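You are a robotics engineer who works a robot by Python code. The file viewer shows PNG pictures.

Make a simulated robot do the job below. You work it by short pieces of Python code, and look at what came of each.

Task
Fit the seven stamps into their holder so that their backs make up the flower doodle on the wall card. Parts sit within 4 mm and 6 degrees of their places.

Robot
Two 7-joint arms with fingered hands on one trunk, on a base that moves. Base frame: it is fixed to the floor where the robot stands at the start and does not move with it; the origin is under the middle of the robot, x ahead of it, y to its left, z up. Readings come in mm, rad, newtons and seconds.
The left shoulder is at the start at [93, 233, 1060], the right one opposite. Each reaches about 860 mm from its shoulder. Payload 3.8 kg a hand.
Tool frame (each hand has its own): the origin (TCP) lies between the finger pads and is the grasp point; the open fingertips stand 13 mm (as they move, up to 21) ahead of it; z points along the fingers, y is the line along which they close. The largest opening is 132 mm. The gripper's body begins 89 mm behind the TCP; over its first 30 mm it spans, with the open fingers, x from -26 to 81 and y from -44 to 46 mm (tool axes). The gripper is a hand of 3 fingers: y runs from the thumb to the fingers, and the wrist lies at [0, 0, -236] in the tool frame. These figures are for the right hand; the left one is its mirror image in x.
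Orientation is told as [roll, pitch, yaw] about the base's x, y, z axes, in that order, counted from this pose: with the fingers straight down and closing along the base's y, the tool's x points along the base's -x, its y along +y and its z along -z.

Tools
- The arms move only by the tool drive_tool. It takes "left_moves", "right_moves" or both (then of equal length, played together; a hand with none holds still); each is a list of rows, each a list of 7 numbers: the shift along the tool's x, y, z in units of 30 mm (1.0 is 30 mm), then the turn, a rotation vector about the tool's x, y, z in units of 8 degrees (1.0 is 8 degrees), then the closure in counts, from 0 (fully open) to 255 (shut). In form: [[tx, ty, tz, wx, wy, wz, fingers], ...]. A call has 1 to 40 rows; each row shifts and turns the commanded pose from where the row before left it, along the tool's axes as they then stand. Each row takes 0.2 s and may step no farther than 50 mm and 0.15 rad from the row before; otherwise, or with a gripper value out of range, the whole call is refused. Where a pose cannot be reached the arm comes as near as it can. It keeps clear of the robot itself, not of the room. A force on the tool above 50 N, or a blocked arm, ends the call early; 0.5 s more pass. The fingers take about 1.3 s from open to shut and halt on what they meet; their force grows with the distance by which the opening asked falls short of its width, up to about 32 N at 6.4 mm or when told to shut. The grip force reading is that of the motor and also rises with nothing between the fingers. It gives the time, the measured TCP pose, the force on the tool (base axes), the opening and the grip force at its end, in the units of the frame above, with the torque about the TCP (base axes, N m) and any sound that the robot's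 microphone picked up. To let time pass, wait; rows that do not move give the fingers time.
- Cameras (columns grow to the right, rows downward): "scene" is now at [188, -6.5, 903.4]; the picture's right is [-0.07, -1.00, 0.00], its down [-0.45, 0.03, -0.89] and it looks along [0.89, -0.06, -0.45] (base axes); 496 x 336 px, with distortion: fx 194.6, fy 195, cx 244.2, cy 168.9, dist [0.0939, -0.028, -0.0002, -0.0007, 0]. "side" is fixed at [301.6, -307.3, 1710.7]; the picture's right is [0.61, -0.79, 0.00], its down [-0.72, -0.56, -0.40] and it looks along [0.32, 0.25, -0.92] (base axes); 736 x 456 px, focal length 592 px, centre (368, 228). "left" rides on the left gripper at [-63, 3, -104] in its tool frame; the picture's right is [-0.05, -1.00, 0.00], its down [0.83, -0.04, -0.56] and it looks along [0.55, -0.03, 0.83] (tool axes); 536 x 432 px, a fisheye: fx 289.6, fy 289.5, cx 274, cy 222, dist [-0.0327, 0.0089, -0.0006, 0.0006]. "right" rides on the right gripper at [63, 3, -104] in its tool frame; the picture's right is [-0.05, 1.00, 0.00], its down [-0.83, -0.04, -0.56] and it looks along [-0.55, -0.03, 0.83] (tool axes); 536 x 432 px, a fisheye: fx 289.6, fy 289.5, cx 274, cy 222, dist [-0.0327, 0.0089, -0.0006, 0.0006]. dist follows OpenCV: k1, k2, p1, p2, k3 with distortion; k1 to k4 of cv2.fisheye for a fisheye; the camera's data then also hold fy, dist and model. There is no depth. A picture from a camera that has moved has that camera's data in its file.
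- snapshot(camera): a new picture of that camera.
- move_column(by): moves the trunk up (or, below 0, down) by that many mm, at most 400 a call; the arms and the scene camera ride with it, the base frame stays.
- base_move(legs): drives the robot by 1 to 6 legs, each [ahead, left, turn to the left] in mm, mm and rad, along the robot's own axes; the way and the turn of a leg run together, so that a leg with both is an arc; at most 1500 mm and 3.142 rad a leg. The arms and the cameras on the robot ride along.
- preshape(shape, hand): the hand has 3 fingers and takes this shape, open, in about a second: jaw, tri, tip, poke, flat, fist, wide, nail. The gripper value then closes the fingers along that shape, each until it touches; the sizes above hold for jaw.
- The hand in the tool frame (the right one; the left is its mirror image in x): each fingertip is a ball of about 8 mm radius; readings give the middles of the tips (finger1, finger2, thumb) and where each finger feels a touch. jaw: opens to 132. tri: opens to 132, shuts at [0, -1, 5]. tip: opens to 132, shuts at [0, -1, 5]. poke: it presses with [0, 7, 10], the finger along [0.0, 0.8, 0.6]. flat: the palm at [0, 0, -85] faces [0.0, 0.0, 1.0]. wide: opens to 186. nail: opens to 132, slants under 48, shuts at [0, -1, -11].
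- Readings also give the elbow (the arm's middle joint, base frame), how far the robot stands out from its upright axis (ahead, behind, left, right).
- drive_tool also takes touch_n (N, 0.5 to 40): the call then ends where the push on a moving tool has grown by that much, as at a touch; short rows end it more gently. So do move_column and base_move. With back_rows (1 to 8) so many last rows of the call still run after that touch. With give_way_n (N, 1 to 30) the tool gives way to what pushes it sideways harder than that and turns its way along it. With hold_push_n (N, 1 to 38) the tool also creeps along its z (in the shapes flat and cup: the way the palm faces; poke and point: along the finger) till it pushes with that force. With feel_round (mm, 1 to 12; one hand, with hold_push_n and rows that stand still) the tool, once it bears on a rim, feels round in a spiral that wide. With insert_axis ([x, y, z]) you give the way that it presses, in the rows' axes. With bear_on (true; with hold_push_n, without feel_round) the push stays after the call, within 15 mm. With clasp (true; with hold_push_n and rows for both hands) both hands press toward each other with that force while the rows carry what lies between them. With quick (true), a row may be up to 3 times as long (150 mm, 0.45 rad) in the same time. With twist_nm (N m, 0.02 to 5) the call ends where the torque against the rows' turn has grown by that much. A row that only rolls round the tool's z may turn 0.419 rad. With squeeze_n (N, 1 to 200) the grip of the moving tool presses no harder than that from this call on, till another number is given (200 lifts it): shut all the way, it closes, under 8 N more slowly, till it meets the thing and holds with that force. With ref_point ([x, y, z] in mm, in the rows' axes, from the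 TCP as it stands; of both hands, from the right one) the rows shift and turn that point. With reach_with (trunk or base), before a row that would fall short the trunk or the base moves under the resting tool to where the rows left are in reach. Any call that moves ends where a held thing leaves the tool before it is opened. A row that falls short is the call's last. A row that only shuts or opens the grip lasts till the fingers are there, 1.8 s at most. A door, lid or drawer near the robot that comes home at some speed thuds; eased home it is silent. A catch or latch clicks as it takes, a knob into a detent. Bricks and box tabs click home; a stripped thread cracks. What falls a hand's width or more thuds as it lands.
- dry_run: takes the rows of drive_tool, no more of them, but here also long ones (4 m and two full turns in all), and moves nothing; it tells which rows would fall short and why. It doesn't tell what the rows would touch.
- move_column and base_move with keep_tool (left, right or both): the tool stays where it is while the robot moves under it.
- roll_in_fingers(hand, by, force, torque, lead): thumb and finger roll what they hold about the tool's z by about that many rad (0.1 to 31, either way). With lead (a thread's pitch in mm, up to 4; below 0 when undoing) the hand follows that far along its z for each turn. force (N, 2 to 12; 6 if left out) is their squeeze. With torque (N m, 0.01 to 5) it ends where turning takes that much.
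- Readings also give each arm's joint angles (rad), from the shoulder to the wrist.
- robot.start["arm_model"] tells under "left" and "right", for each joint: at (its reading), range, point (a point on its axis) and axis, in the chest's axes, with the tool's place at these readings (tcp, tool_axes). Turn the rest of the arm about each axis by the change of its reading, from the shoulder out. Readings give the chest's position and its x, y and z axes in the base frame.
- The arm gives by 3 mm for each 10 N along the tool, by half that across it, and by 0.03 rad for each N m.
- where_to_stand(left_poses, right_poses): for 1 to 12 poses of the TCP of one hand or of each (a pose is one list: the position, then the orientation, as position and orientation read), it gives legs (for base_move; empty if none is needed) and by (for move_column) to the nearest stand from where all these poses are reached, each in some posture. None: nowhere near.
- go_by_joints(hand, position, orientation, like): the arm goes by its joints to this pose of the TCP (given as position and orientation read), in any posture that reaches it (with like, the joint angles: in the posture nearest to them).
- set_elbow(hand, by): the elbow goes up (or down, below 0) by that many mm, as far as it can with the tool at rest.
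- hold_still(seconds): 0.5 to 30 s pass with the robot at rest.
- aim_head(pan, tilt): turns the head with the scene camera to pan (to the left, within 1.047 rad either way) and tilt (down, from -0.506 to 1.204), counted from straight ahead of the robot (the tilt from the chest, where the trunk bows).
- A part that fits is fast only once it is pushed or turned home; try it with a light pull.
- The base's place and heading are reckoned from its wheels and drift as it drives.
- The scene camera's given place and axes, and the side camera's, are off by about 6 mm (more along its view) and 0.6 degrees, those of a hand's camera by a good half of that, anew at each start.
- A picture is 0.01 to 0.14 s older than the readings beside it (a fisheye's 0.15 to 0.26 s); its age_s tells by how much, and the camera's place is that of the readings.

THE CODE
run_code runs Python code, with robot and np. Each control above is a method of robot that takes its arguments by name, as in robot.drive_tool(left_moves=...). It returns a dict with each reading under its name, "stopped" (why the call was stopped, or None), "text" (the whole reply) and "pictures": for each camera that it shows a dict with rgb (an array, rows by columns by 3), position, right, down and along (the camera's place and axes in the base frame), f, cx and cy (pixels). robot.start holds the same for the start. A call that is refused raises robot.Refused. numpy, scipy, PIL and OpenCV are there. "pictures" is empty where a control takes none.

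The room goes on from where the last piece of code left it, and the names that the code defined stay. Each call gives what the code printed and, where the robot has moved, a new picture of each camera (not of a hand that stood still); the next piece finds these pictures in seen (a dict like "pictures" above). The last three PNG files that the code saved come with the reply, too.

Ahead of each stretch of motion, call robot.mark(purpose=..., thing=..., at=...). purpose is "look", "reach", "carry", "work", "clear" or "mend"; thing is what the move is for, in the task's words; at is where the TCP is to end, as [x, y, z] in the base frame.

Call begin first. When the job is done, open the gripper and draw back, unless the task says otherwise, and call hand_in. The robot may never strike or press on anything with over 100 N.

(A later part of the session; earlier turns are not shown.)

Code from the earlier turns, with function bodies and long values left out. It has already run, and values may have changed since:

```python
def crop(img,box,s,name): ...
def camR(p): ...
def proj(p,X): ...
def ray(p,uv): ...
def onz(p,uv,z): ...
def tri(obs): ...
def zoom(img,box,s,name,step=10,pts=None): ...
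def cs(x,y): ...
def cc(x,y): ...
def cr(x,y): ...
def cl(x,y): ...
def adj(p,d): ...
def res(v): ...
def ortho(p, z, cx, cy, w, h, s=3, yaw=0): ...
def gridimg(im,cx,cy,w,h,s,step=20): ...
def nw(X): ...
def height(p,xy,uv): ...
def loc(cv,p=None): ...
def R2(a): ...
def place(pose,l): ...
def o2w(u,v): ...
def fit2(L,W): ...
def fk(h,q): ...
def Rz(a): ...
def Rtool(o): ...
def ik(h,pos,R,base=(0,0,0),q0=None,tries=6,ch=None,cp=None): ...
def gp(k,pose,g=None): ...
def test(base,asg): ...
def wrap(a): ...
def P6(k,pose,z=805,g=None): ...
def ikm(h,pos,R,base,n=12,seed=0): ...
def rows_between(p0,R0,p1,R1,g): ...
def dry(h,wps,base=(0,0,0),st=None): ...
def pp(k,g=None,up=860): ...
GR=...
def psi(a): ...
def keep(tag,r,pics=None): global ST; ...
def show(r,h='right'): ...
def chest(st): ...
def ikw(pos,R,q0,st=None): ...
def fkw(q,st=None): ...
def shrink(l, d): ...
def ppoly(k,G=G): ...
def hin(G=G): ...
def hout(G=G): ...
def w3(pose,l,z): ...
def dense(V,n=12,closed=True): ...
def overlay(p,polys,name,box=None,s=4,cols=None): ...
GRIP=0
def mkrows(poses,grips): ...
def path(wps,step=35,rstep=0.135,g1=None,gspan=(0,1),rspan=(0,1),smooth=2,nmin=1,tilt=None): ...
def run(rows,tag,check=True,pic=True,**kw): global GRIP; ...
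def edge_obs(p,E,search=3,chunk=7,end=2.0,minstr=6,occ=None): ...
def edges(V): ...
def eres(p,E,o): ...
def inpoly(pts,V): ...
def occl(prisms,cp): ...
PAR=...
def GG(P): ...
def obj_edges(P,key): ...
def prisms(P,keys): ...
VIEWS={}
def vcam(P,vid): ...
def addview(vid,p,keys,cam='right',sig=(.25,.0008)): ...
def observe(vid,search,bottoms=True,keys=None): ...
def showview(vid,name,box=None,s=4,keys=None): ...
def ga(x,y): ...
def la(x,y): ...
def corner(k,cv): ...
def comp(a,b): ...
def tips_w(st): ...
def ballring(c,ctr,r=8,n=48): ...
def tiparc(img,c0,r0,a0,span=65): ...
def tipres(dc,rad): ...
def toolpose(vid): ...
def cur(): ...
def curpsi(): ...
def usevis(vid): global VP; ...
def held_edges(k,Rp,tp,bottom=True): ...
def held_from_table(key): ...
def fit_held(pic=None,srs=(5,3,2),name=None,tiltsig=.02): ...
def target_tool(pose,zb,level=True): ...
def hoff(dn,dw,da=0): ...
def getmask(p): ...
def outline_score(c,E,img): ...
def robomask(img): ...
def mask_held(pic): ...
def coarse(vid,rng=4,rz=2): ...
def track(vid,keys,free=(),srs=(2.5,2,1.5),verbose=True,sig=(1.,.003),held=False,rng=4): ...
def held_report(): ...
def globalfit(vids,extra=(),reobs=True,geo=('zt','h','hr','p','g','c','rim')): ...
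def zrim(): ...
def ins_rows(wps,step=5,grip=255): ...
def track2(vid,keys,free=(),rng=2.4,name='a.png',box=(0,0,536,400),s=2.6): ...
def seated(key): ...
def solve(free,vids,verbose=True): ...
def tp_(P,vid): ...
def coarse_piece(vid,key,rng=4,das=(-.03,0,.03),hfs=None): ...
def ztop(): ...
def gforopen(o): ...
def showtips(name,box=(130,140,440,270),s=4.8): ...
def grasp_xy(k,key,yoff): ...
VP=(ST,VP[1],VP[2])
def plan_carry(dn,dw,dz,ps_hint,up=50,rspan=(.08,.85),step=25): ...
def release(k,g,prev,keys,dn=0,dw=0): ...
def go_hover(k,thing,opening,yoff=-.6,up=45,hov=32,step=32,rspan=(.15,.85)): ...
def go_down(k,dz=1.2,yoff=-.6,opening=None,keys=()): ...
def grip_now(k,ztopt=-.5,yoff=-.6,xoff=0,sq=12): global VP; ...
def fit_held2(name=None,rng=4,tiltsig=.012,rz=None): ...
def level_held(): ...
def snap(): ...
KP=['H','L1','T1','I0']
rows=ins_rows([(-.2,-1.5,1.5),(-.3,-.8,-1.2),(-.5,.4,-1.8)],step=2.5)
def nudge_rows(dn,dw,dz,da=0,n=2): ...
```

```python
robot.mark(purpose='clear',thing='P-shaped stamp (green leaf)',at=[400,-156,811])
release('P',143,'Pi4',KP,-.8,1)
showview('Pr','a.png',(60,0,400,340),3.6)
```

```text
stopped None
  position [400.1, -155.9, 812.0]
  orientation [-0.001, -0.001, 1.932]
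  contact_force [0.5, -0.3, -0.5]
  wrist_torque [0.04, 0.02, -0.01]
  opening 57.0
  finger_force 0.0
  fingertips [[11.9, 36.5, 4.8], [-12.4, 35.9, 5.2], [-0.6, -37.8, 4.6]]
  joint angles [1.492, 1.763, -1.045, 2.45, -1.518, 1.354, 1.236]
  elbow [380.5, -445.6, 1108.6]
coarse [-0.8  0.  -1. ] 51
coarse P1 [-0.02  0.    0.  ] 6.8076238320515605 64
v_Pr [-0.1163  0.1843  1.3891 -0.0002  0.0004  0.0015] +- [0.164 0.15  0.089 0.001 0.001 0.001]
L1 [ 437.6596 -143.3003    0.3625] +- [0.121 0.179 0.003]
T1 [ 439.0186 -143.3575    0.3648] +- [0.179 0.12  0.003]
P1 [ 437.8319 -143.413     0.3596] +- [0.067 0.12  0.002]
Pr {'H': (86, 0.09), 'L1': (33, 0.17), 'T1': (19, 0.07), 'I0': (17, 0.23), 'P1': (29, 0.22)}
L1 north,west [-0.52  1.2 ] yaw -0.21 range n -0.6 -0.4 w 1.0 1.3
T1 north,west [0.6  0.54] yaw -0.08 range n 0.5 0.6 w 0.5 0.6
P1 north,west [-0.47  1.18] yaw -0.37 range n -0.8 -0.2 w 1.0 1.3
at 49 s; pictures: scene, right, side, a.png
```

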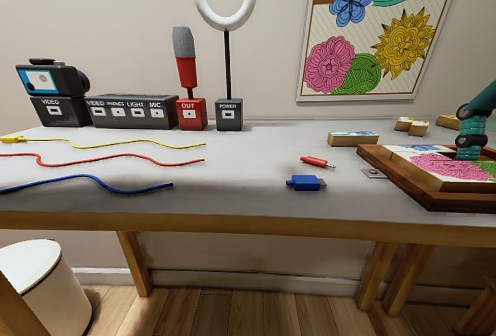

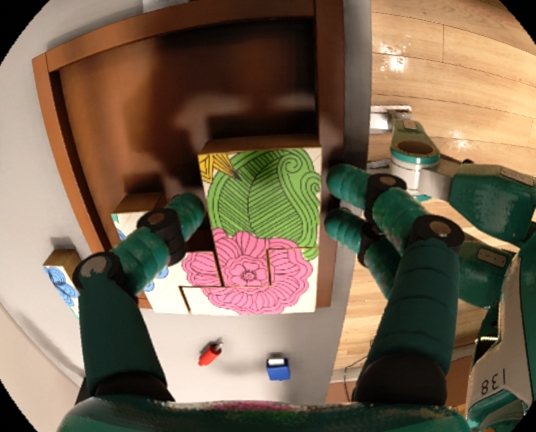

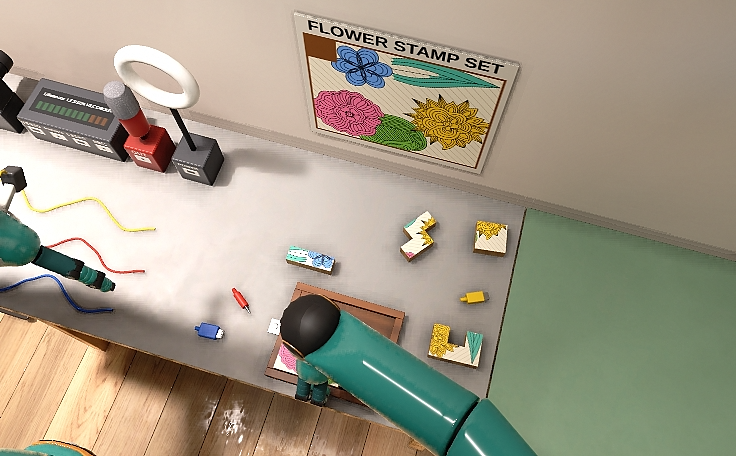

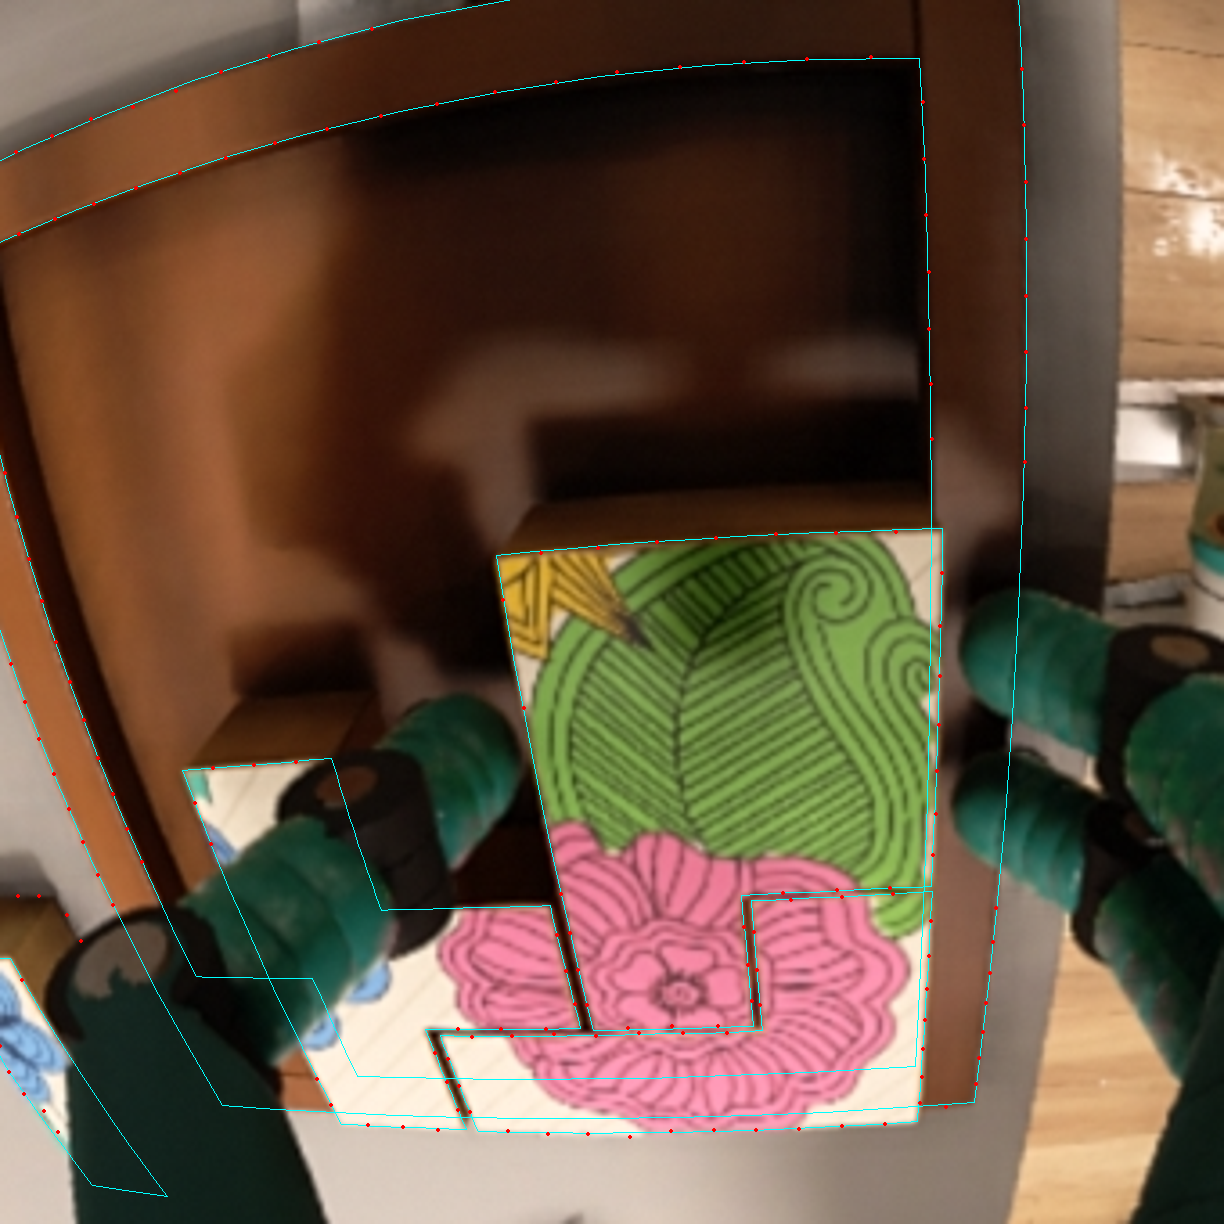

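```python
GR['I']=((3.36,.5),0)
r=go_hover('I','straight stamp (blue flower, teal leaf)',42,yoff=-.3,hov=26,up=42)
track('Ih',['I0','H','L1','T1','P1'],rng=4);solve(['I0','v_Ih'],['Ih']);usevis('Ih')
showview('Ih','a.png',(0,0,536,400),2.6);print(cur()[0],np.degrees(curpsi()),grasp_xy('I','I0',-.3))
held_from_table('I0');fit_held2(rng=1.6)
```

```text
8 rows to [512.7  -3.5] 111.3
stopped None
  position [511.7, -2.0, 829.8]
  orientation [0.001, 0.001, 1.942]
  contact_force [1.1, -0.8, -0.5]
  wrist_torque [0.01, -0.01, -0.02]
  opening 41.2
  finger_force 0.1
  fingertips [[12.2, 27.9, 5.3], [-11.6, 27.5, 5.0], [-0.7, -29.8, 3.7]]
  joint angles [1.716, 1.19, -1.061, 1.805, -1.578, 1.63, 1.129]
  elbow [459.0, -297.6, 1047.4]
coarse [-1.6 -0.   1. ] 58
v_Ih [ 1.7361  0.9877 -1.0018  0.0007 -0.0006  0.0005] +- [0.199 0.251 0.175 0.002 0.001 0.001]
Ih {'I0': (26, 0.29), 'H': (40, 0.15), 'L1': (22, 0.15), 'T1': (27, 0.22), 'P1': (12, 0.1)}
I0 [565.3669   6.5118  -2.775 ] +- [0.19  0.201 0.003]
v_Ih [ 1.6488  1.1483 -1.2691  0.0015 -0.0017  0.0007] +- [0.208 0.3   0.228 0.002 0.002 0.001]
Ih {'I0': (26, 0.27), 'H': (40, 0.18), 'L1': (22, 0.18), 'T1': (27, 0.23), 'P1': (12, 0.09)}
[511.50566949  -3.81646441 830.03379151] 111.15234666355676 (array([513.18677764,  -3.49477816]), np.float64(1.9373583809807542))
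coarse [0. 0. 0. 0.] 59
held I change [ 0.01 -0.01  0.05] [-0.23 -0.38  0.07] sd [0.1  0.04 0.31] [0.63 0.41 0.11] n 38 res 0.25
  grip point of top in tool [ 0.33 -2.03 27.99] up in tool [ 0.0061 -0.0037 -1.    ] north [-0.0038  1.     -0.0037]
at 51 s; pictures: scene, right, side, a.png
```

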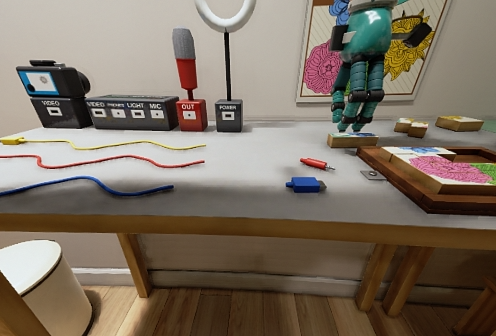

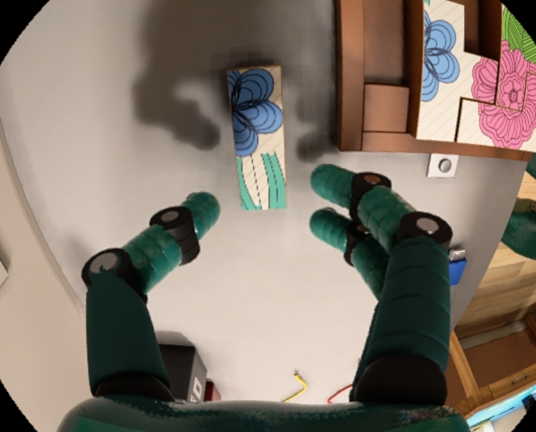

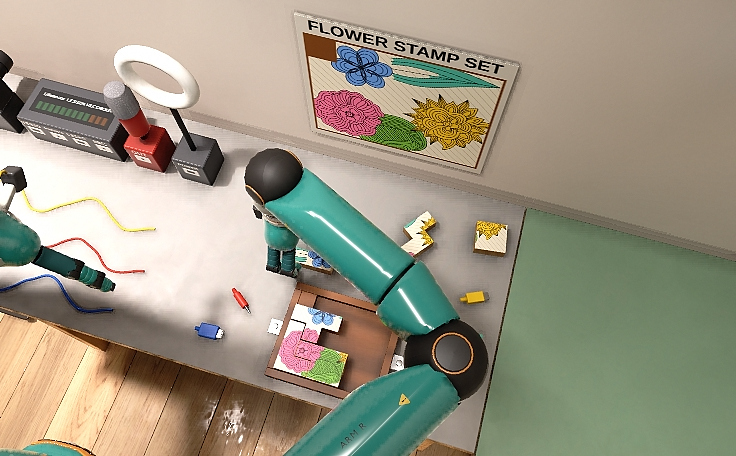

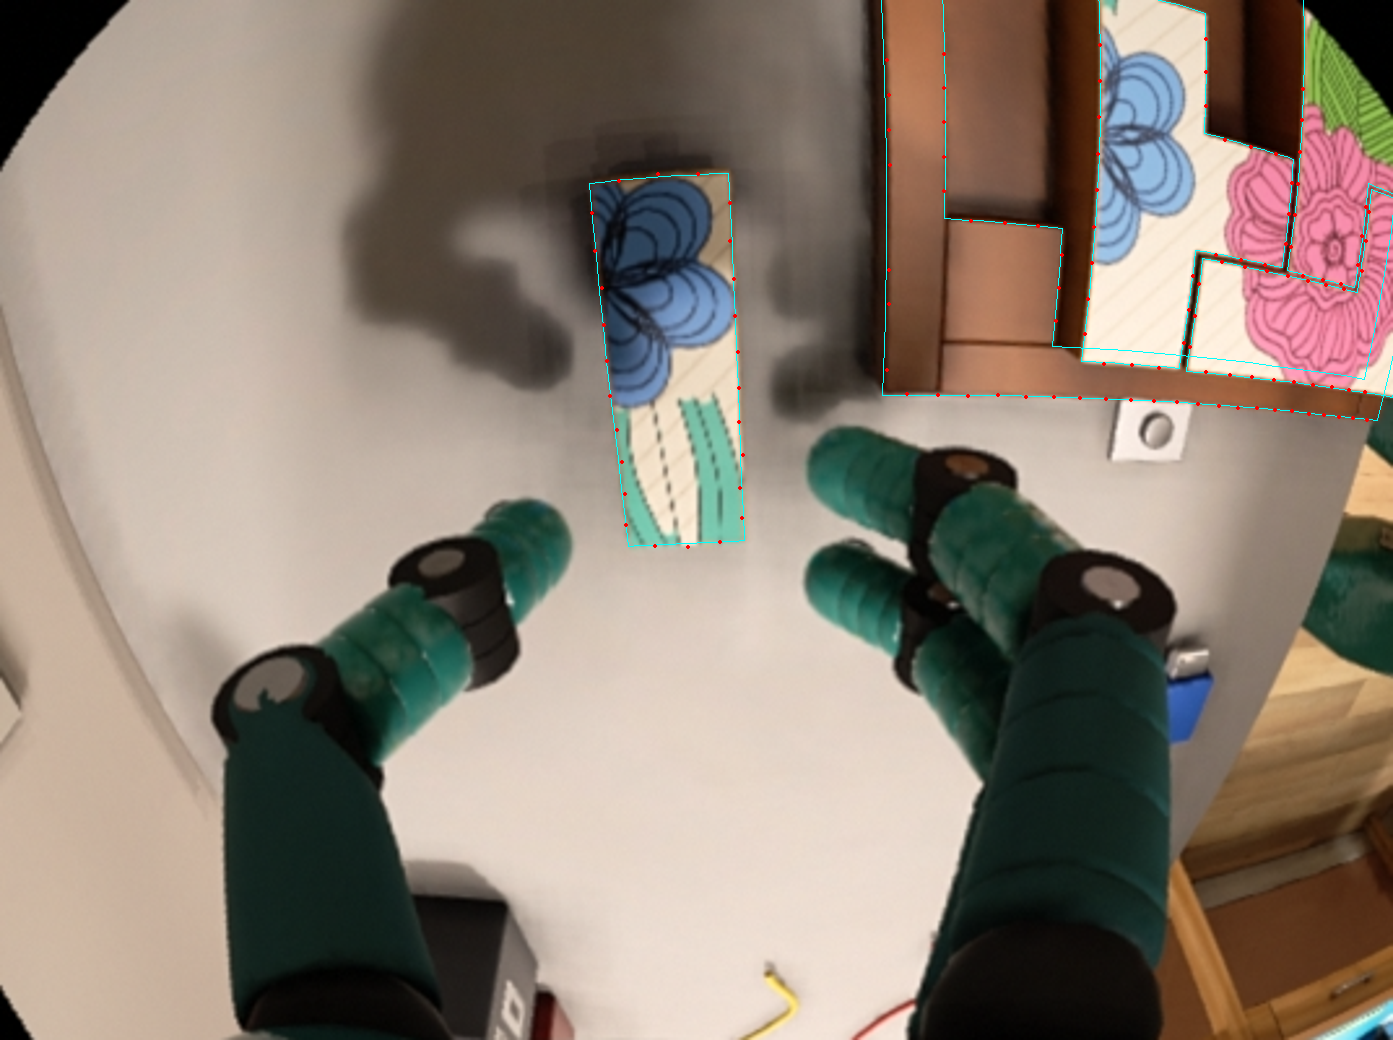

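```python
go_down('I',dz=.5,yoff=-.5,keys=['H','T1'])
held_from_table('I0');fit_held2('a.png',rng=1.6);showtips('b.png')
```

```text
stopped None
  position [514.6, -3.7, 802.0]
  orientation [-0.001, 0.001, 1.942]
  contact_force [-0.4, 0.8, -0.2]
  wrist_torque [-0.02, -0.01, 0.01]
  opening 41.2
  finger_force 0.0
  fingertips [[12.2, 27.9, 5.3], [-11.6, 27.5, 5.0], [-0.7, -29.8, 3.7]]
  joint angles [1.67, 1.176, -1.079, 1.794, -1.623, 1.583, 1.121]
  elbow [459.9, -297.1, 1039.0]
coarse [0.2 1.  0. ] 54
v_Id [-0.3489  0.3709  0.5858 -0.0006  0.0003  0.0004] +- [0.203 0.239 0.148 0.002 0.002 0.001]
Id {'I0': (26, 0.23), 'H': (35, 0.28), 'T1': (21, 0.26)}
error in tool axes [-0.49 -1.84  0.95] 0.15
coarse [0. 0. 0. 0.] 60
held I change [-0.24 -0.03 -0.26] [-0.13  0.56  0.14] sd [0.07 0.03 0.2 ] [0.6  0.27 0.07] n 38 res 0.16
  grip point of top in tool [ 0.26  1.26 -0.49] up in tool [-0.0112 -0.0043 -0.9999] north [-0.005   1.     -0.0043]
at 53 s; pictures: scene, right, side, a.png, b.png
```

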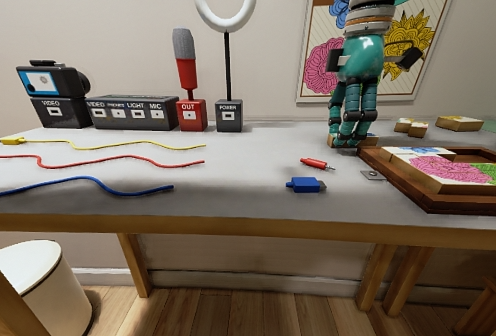

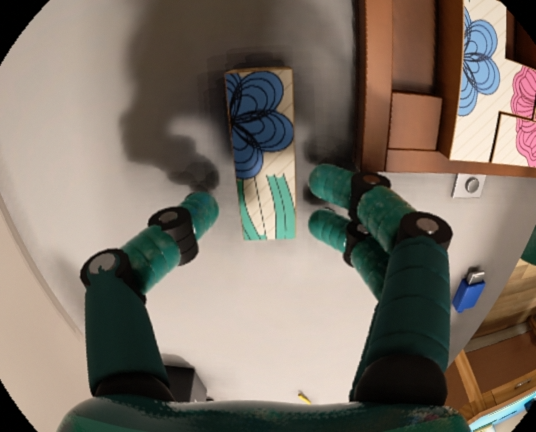

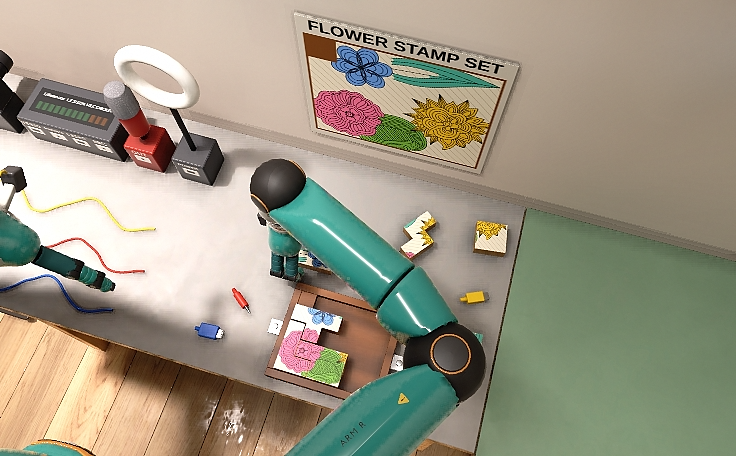

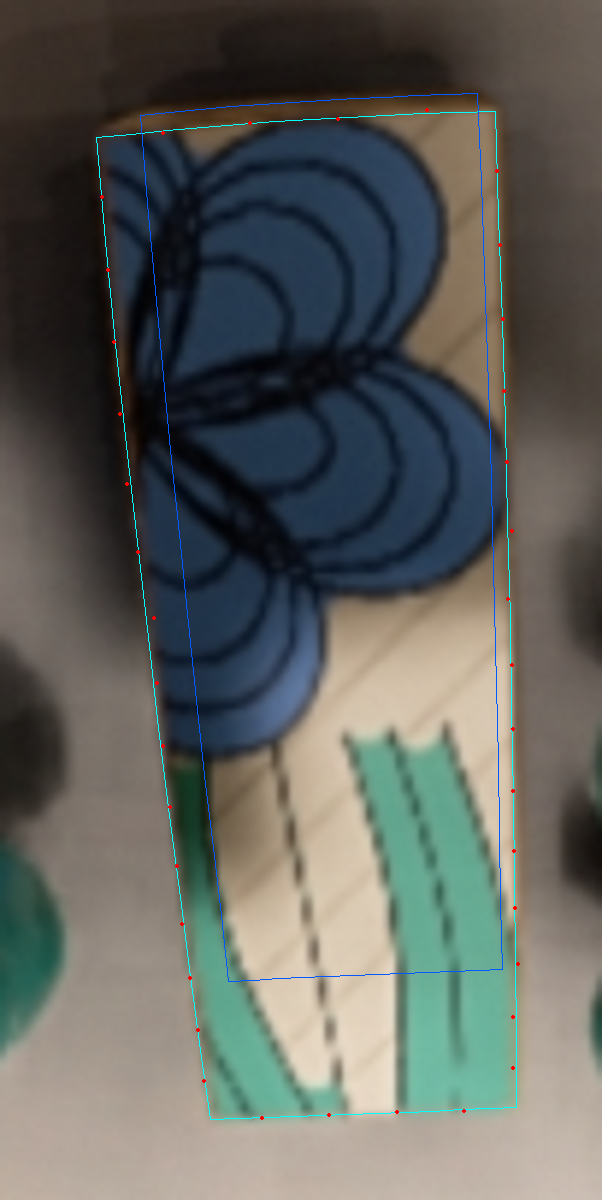

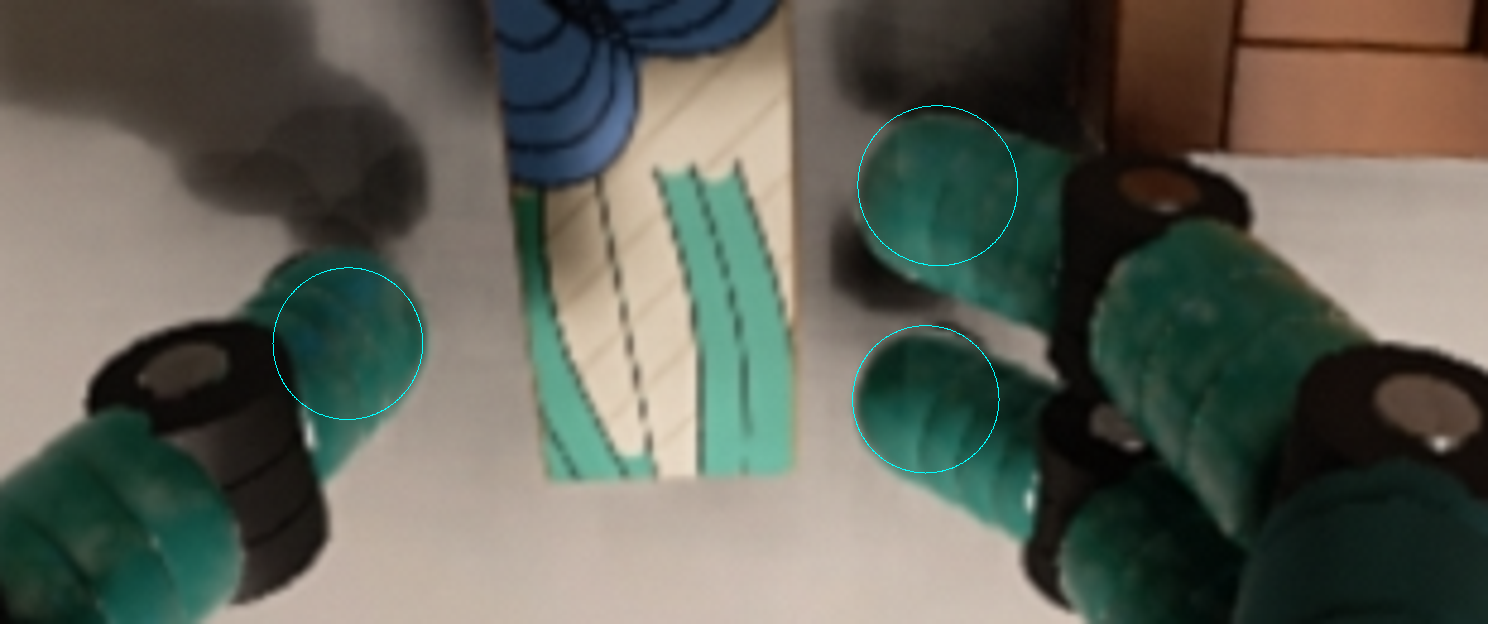

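```python
def close_on(k,sq=12):
    global VP
    p,R=cur();r=run([[0,0,0,0,0,0,255]],k+'_grip',check=False,squeeze_n=sq);VP=(ST,p,R)
    fit_held2('a.png',rng=3.2,rz=1.6)
close_on('I',14)
rows,pt=plan_carry(0.8,-2,18,291,up=55)
print(len(rows),robot.dry_run(right_moves=rows)['text'])
```

```text
stopped None
  position [514.7, -3.3, 802.4]
  orientation [-0.001, -0.001, 1.942]
  contact_force [0.7, 0.4, 0.7]
  wrist_torque [0.05, 0.0, -0.02]
  opening 21.0
  finger_force 13.7
  fingertips [[12.1, 19.5, 4.9], [-12.1, 18.5, 5.0], [0.0, -19.3, 4.5]]
  joint angles [1.67, 1.176, -1.079, 1.794, -1.623, 1.585, 1.121]
  elbow [459.9, -297.1, 1039.0]
  > right_touch: [[11.6, 13.5, 5.4], [-10.7, 12.9, 5.0], [0.3, -11.4, 4.1]]
coarse [ 0.02 -0.   -1.6   0.  ] 61
held I change [-0.08 -0.34  0.13] [-0.01 -0.21 -0.4 ] sd [0.08 0.03 0.22] [0.59 0.3  0.08] n 38 res 0.16
  grip point of top in tool [ 0.17 -0.53 -0.44] up in tool [-0.0074 -0.0048 -1.    ] north [-0.0229  0.9997 -0.0046]
target [ 492.6 -135.7  834. ] 292.3 tilt [-0.0087  0.0016  0.    ]
26 every row is in reach
right fingertips at the last pose, as now bent (base frame): [[506.0, -117.0, 830.0], [515.0, -139.0, 830.0], [475.0, -142.0, 831.0]]
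at 54 s; pictures: scene, right, side, a.png
```

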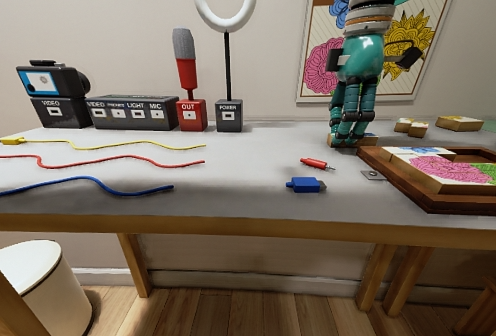

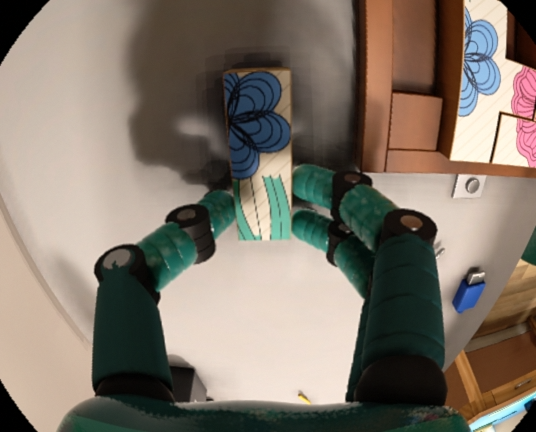

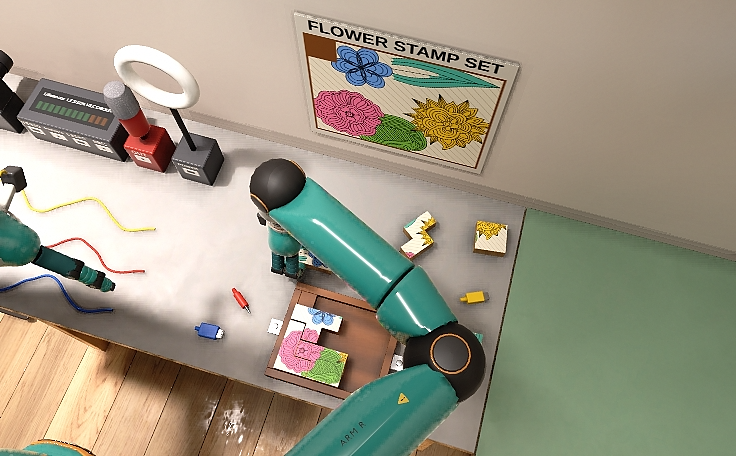

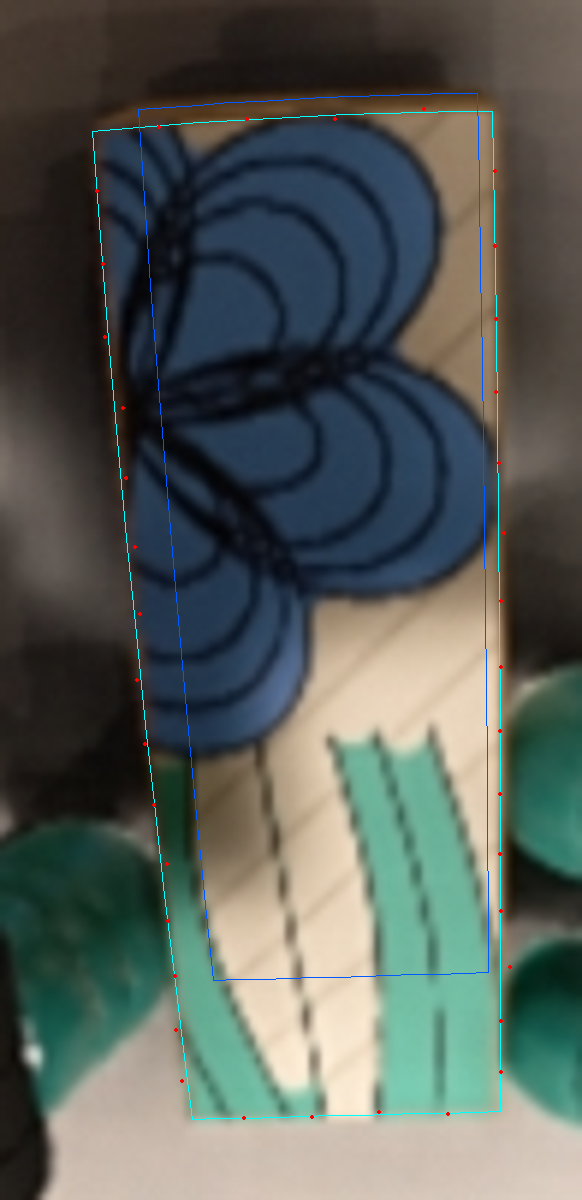

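```python
rows,pt=plan_carry(2.0,-2,18,291,up=55,rspan=(.12,.85))
robot.mark(purpose='carry',thing='straight stamp (blue flower, teal leaf)',at=[float(pt[0]),float(pt[1]),810])
r=run(rows,'I_over')
KI=['H','L1','T1','P1','U0']
fit_held2('b.png',rng=1.6);track('Io',KI,held=True,rng=4);held_report();showview('Io','a.png',(20,0,480,400),3)
```

```text
target [ 493.7 -135.3  834. ] 292.3 tilt [-0.0087  0.0016  0.    ]
stopped None
  position [492.0, -135.4, 836.1]
  orientation [-0.004, -0.002, -1.185]
  contact_force [-0.1, 0.6, 0.7]
  wrist_torque [-0.01, -0.01, -0.01]
  opening 21.0
  finger_force 14.3
  fingertips [[12.1, 19.5, 4.9], [-12.4, 18.1, 5.2], [0.0, -19.3, 4.5]]
  joint angles [1.494, 1.618, -0.922, 2.091, -1.468, 1.525, -2.157]
  elbow [404.0, -419.3, 1081.4]
  > right_touch: [[12.3, 13.5, 4.5], [-10.3, 11.5, 4.7], [0.2, -12.8, 3.7]]
coarse [ 0.   0.8  0.  -1.6] 74
held I change [-0.35  0.13 -0.09] [ 0.16 -0.35  0.2 ] sd [0.07 0.03 0.21] [0.59 0.29 0.08] n 37 res 0.19
  grip point of top in tool [ 0.63 -0.47 -2.27] up in tool [-0.0012 -0.002  -1.    ] north [-0.0265  0.9996 -0.0019]
coarse [ 0.8 -0.8  1. ] 55
v_Io [ 1.5578  0.9393 -0.7374 -0.0016 -0.003  -0.0044] +- [0.136 0.153 0.073 0.001 0.001 0.001]
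Io {'H': (79, 0.18), 'L1': (33, 0.26), 'T1': (23, 0.29), 'P1': (33, 0.13), 'U0': (43, 0.23)}
held bottom vs nominal: north,west [ 2.55 -1.49] yaw deg -0.08 z over rim [20.9 21.2 21.3 21. ]
at 60 s; pictures: scene, right, side, b.png, a.png
```

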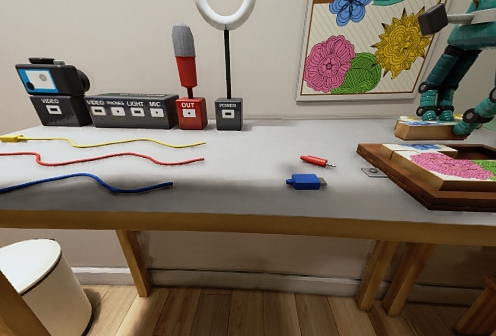

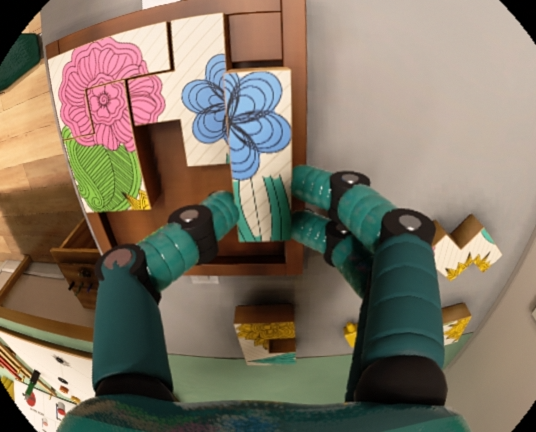

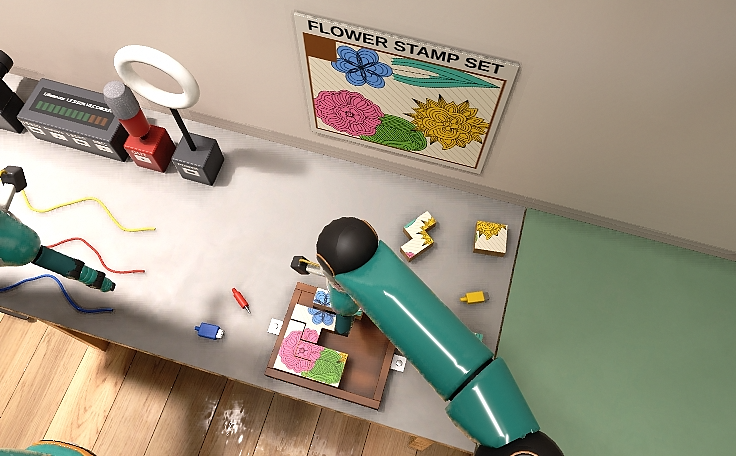

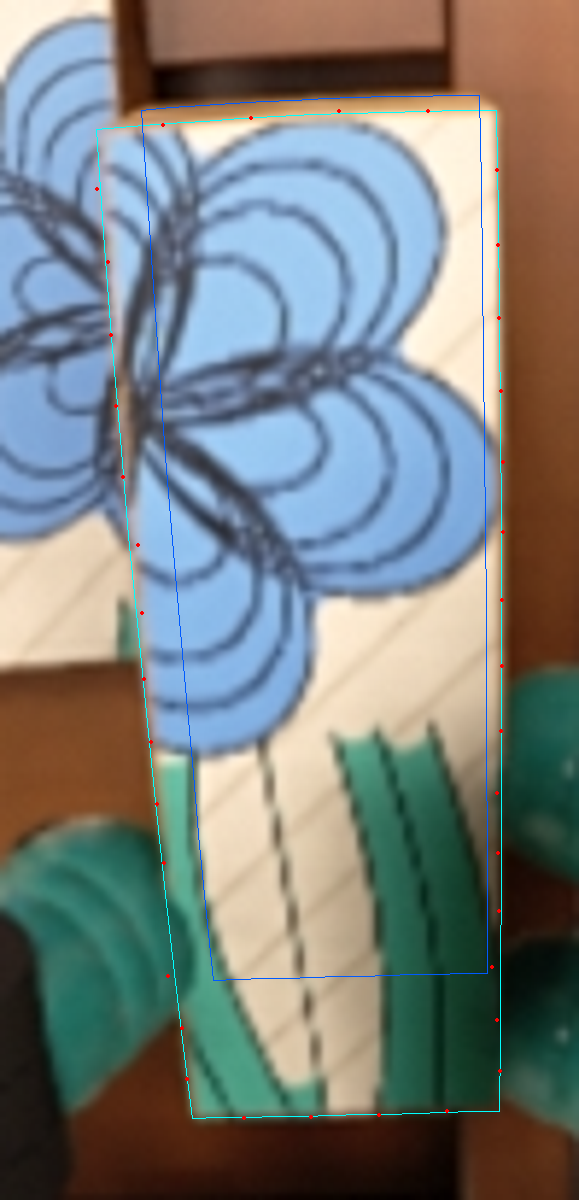

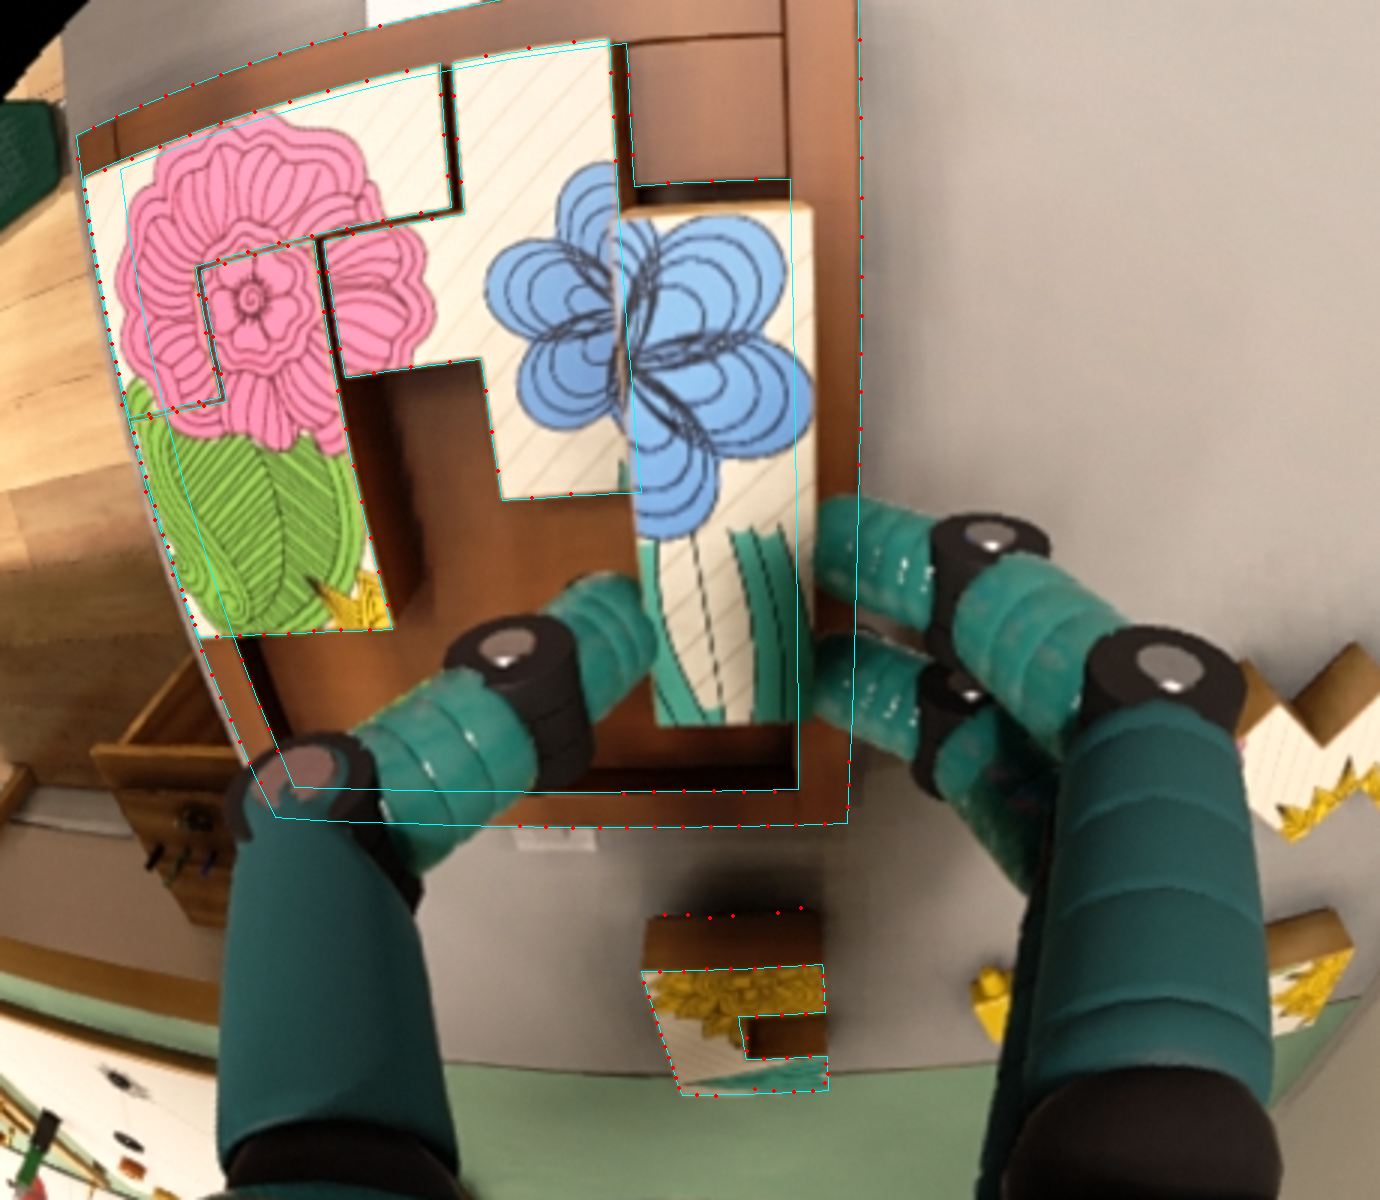

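```python
level_held()
rows=ins_rows([(2.4,-1.3,8),(0.2,-1.0,3.5)],step=4)
r=run(rows,'I_in',touch_n=4,check=False)
def track3(vid,keys,free=(),name=None,**kw):
    fit_held2(rng=1.6);track(vid,keys,held=True,rng=3.2,verbose=False)
    if free:
        solve(['v_'+vid]+list(free),[vid],verbose=False);observe(vid,1.5);solve(['v_'+vid]+list(free),[vid],verbose=False);usevis(vid)
        for x in free: seated(x)
    c=vcam(PAR,vid);print({key:(len(o),float(np.median(np.abs(eres(c,obj_edges(PAR,key),o))).round(2))) for key,o in VIEWS[vid]['obs'].items() if len(o)})
    held_report()
    if name: showview(vid,name,**kw)
track3('Ii',KI,free=['T1'])
```

```text
stopped None
  position [492.9, -136.9, 817.8]
  orientation [0.007, 0.003, -1.184]
  contact_force [0.4, 0.2, -0.2]
  wrist_torque [0.01, -0.01, 0.02]
  opening 21.0
  finger_force 14.3
  fingertips [[12.1, 19.5, 4.9], [-12.4, 18.1, 5.2], [0.0, -19.3, 4.5]]
  joint angles [1.468, 1.621, -0.958, 2.101, -1.503, 1.464, -2.157]
  elbow [403.8, -422.2, 1081.1]
  > right_touch: [[12.1, 13.3, 5.6], [-10.4, 12.3, 5.5], [0.4, -13.2, 3.4]]
coarse [ 0.  -0.8  0.   1.6] 73
held I change [ 0.77  0.02 -0.7 ] [ 0.13 -1.16  0.24] sd [0.07 0.03 0.22] [0.6  0.32 0.08] n 36 res 0.22
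  grip point of top in tool [ 0.6  -0.54 -1.82] up in tool [ 0.0202  0.0023 -0.9998] north [-0.0307  0.9995  0.0017]
coarse [ 0.8 -0.8  0. ] 55
T1 north,west [0.52 0.91] yaw 0.03 range n 0.5 0.5 w 0.9 0.9
{'H': (64, 0.16), 'L1': (33, 0.21), 'T1': (24, 0.07), 'P1': (33, 0.22), 'U0': (44, 0.22)}
held bottom vs nominal: north,west [ 1.52 -2.76] yaw deg -0.41 z over rim [2.3 3.5 3.5 2.2]
at 61 s; pictures: scene, right, side
```

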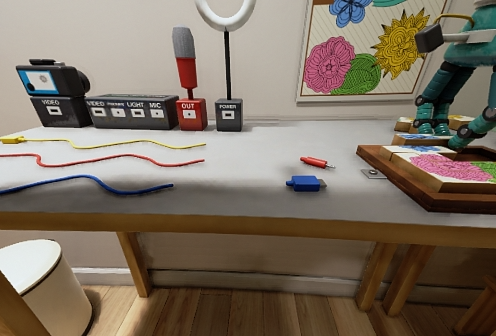

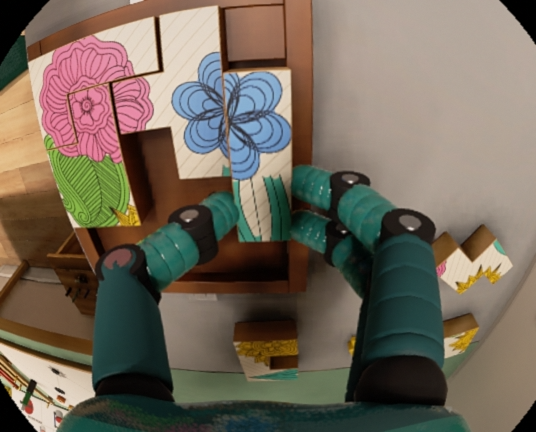

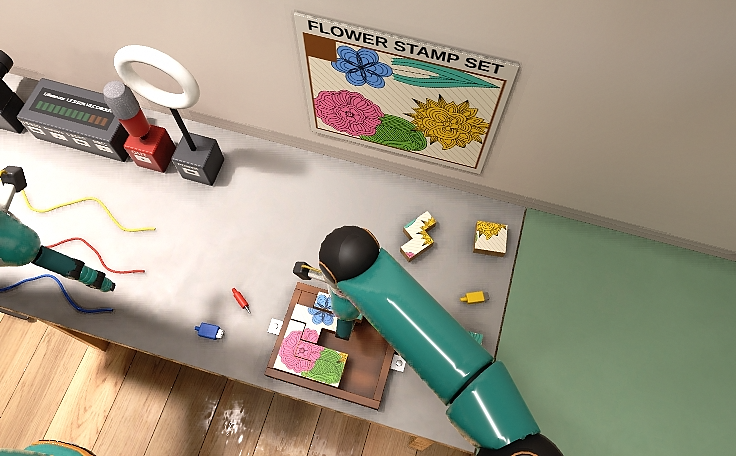

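```python
def nudge_seq(steps):
    p,R=cur();B=Rz(PAR['H'][2]);poses=[]
    for s in steps:
        p=p+B@np.array(s[:3],float);R=Rz(np.radians(s[3]) if len(s)>3 else 0)@R;poses.append((p,R))
    return mkrows(poses,[GRIP]*len(poses))
r=run(nudge_seq([(-1.5,1.6,-.5,.3),(0,.7,-2),(0,.5,-2),(0,.3,-1.7)]),'I_in2',touch_n=4,check=False)
level_held();track3('Ii2',KI,free=['T1'],name='a.png',box=(20,0,400,320),s=3.6)
```

```text
stopped None
  position [488.4, -132.9, 812.1]
  orientation [0.005, 0.005, -1.176]
  contact_force [1.1, -0.2, -1.3]
  wrist_torque [0.02, -0.01, -0.03]
  opening 21.0
  finger_force 13.6
  fingertips [[12.1, 19.5, 4.9], [-12.4, 18.1, 5.2], [0.0, -19.3, 4.5]]
  joint angles [1.457, 1.611, -0.963, 2.11, -1.518, 1.456, -2.152]
  elbow [407.4, -419.7, 1080.0]
  > right_touch: [[12.1, 13.2, 5.1], [-10.9, 12.2, 4.6], [-0.3, -13.3, 4.2]]
coarse [ 0.  -0.8  0.   1.6] 74
held I change [ 0.89  0.03 -1.65] [ 0.15 -0.64 -0.14] sd [0.06 0.04 0.19] [0.59 0.27 0.08] n 34 res 0.15
  grip point of top in tool [ 0.69 -0.46 -2.12] up in tool [ 0.0112  0.0025 -0.9999] north [-0.0283  0.9996  0.0022]
coarse [ 2.4 -1.6  0. ] 54
T1 north,west [0.63 1.02] yaw 0.12 range n 0.5 0.7 w 1.0 1.1
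{'H': (60, 0.18), 'L1': (33, 0.2), 'T1': (14, 0.04), 'P1': (33, 0.37), 'U0': (44, 0.26)}
held bottom vs nominal: north,west [-0.44  0.48] yaw deg 0.25 z over rim [-4.  -3.3 -3.4 -4. ]
at 62 s; pictures: scene, right, side, a.png
```

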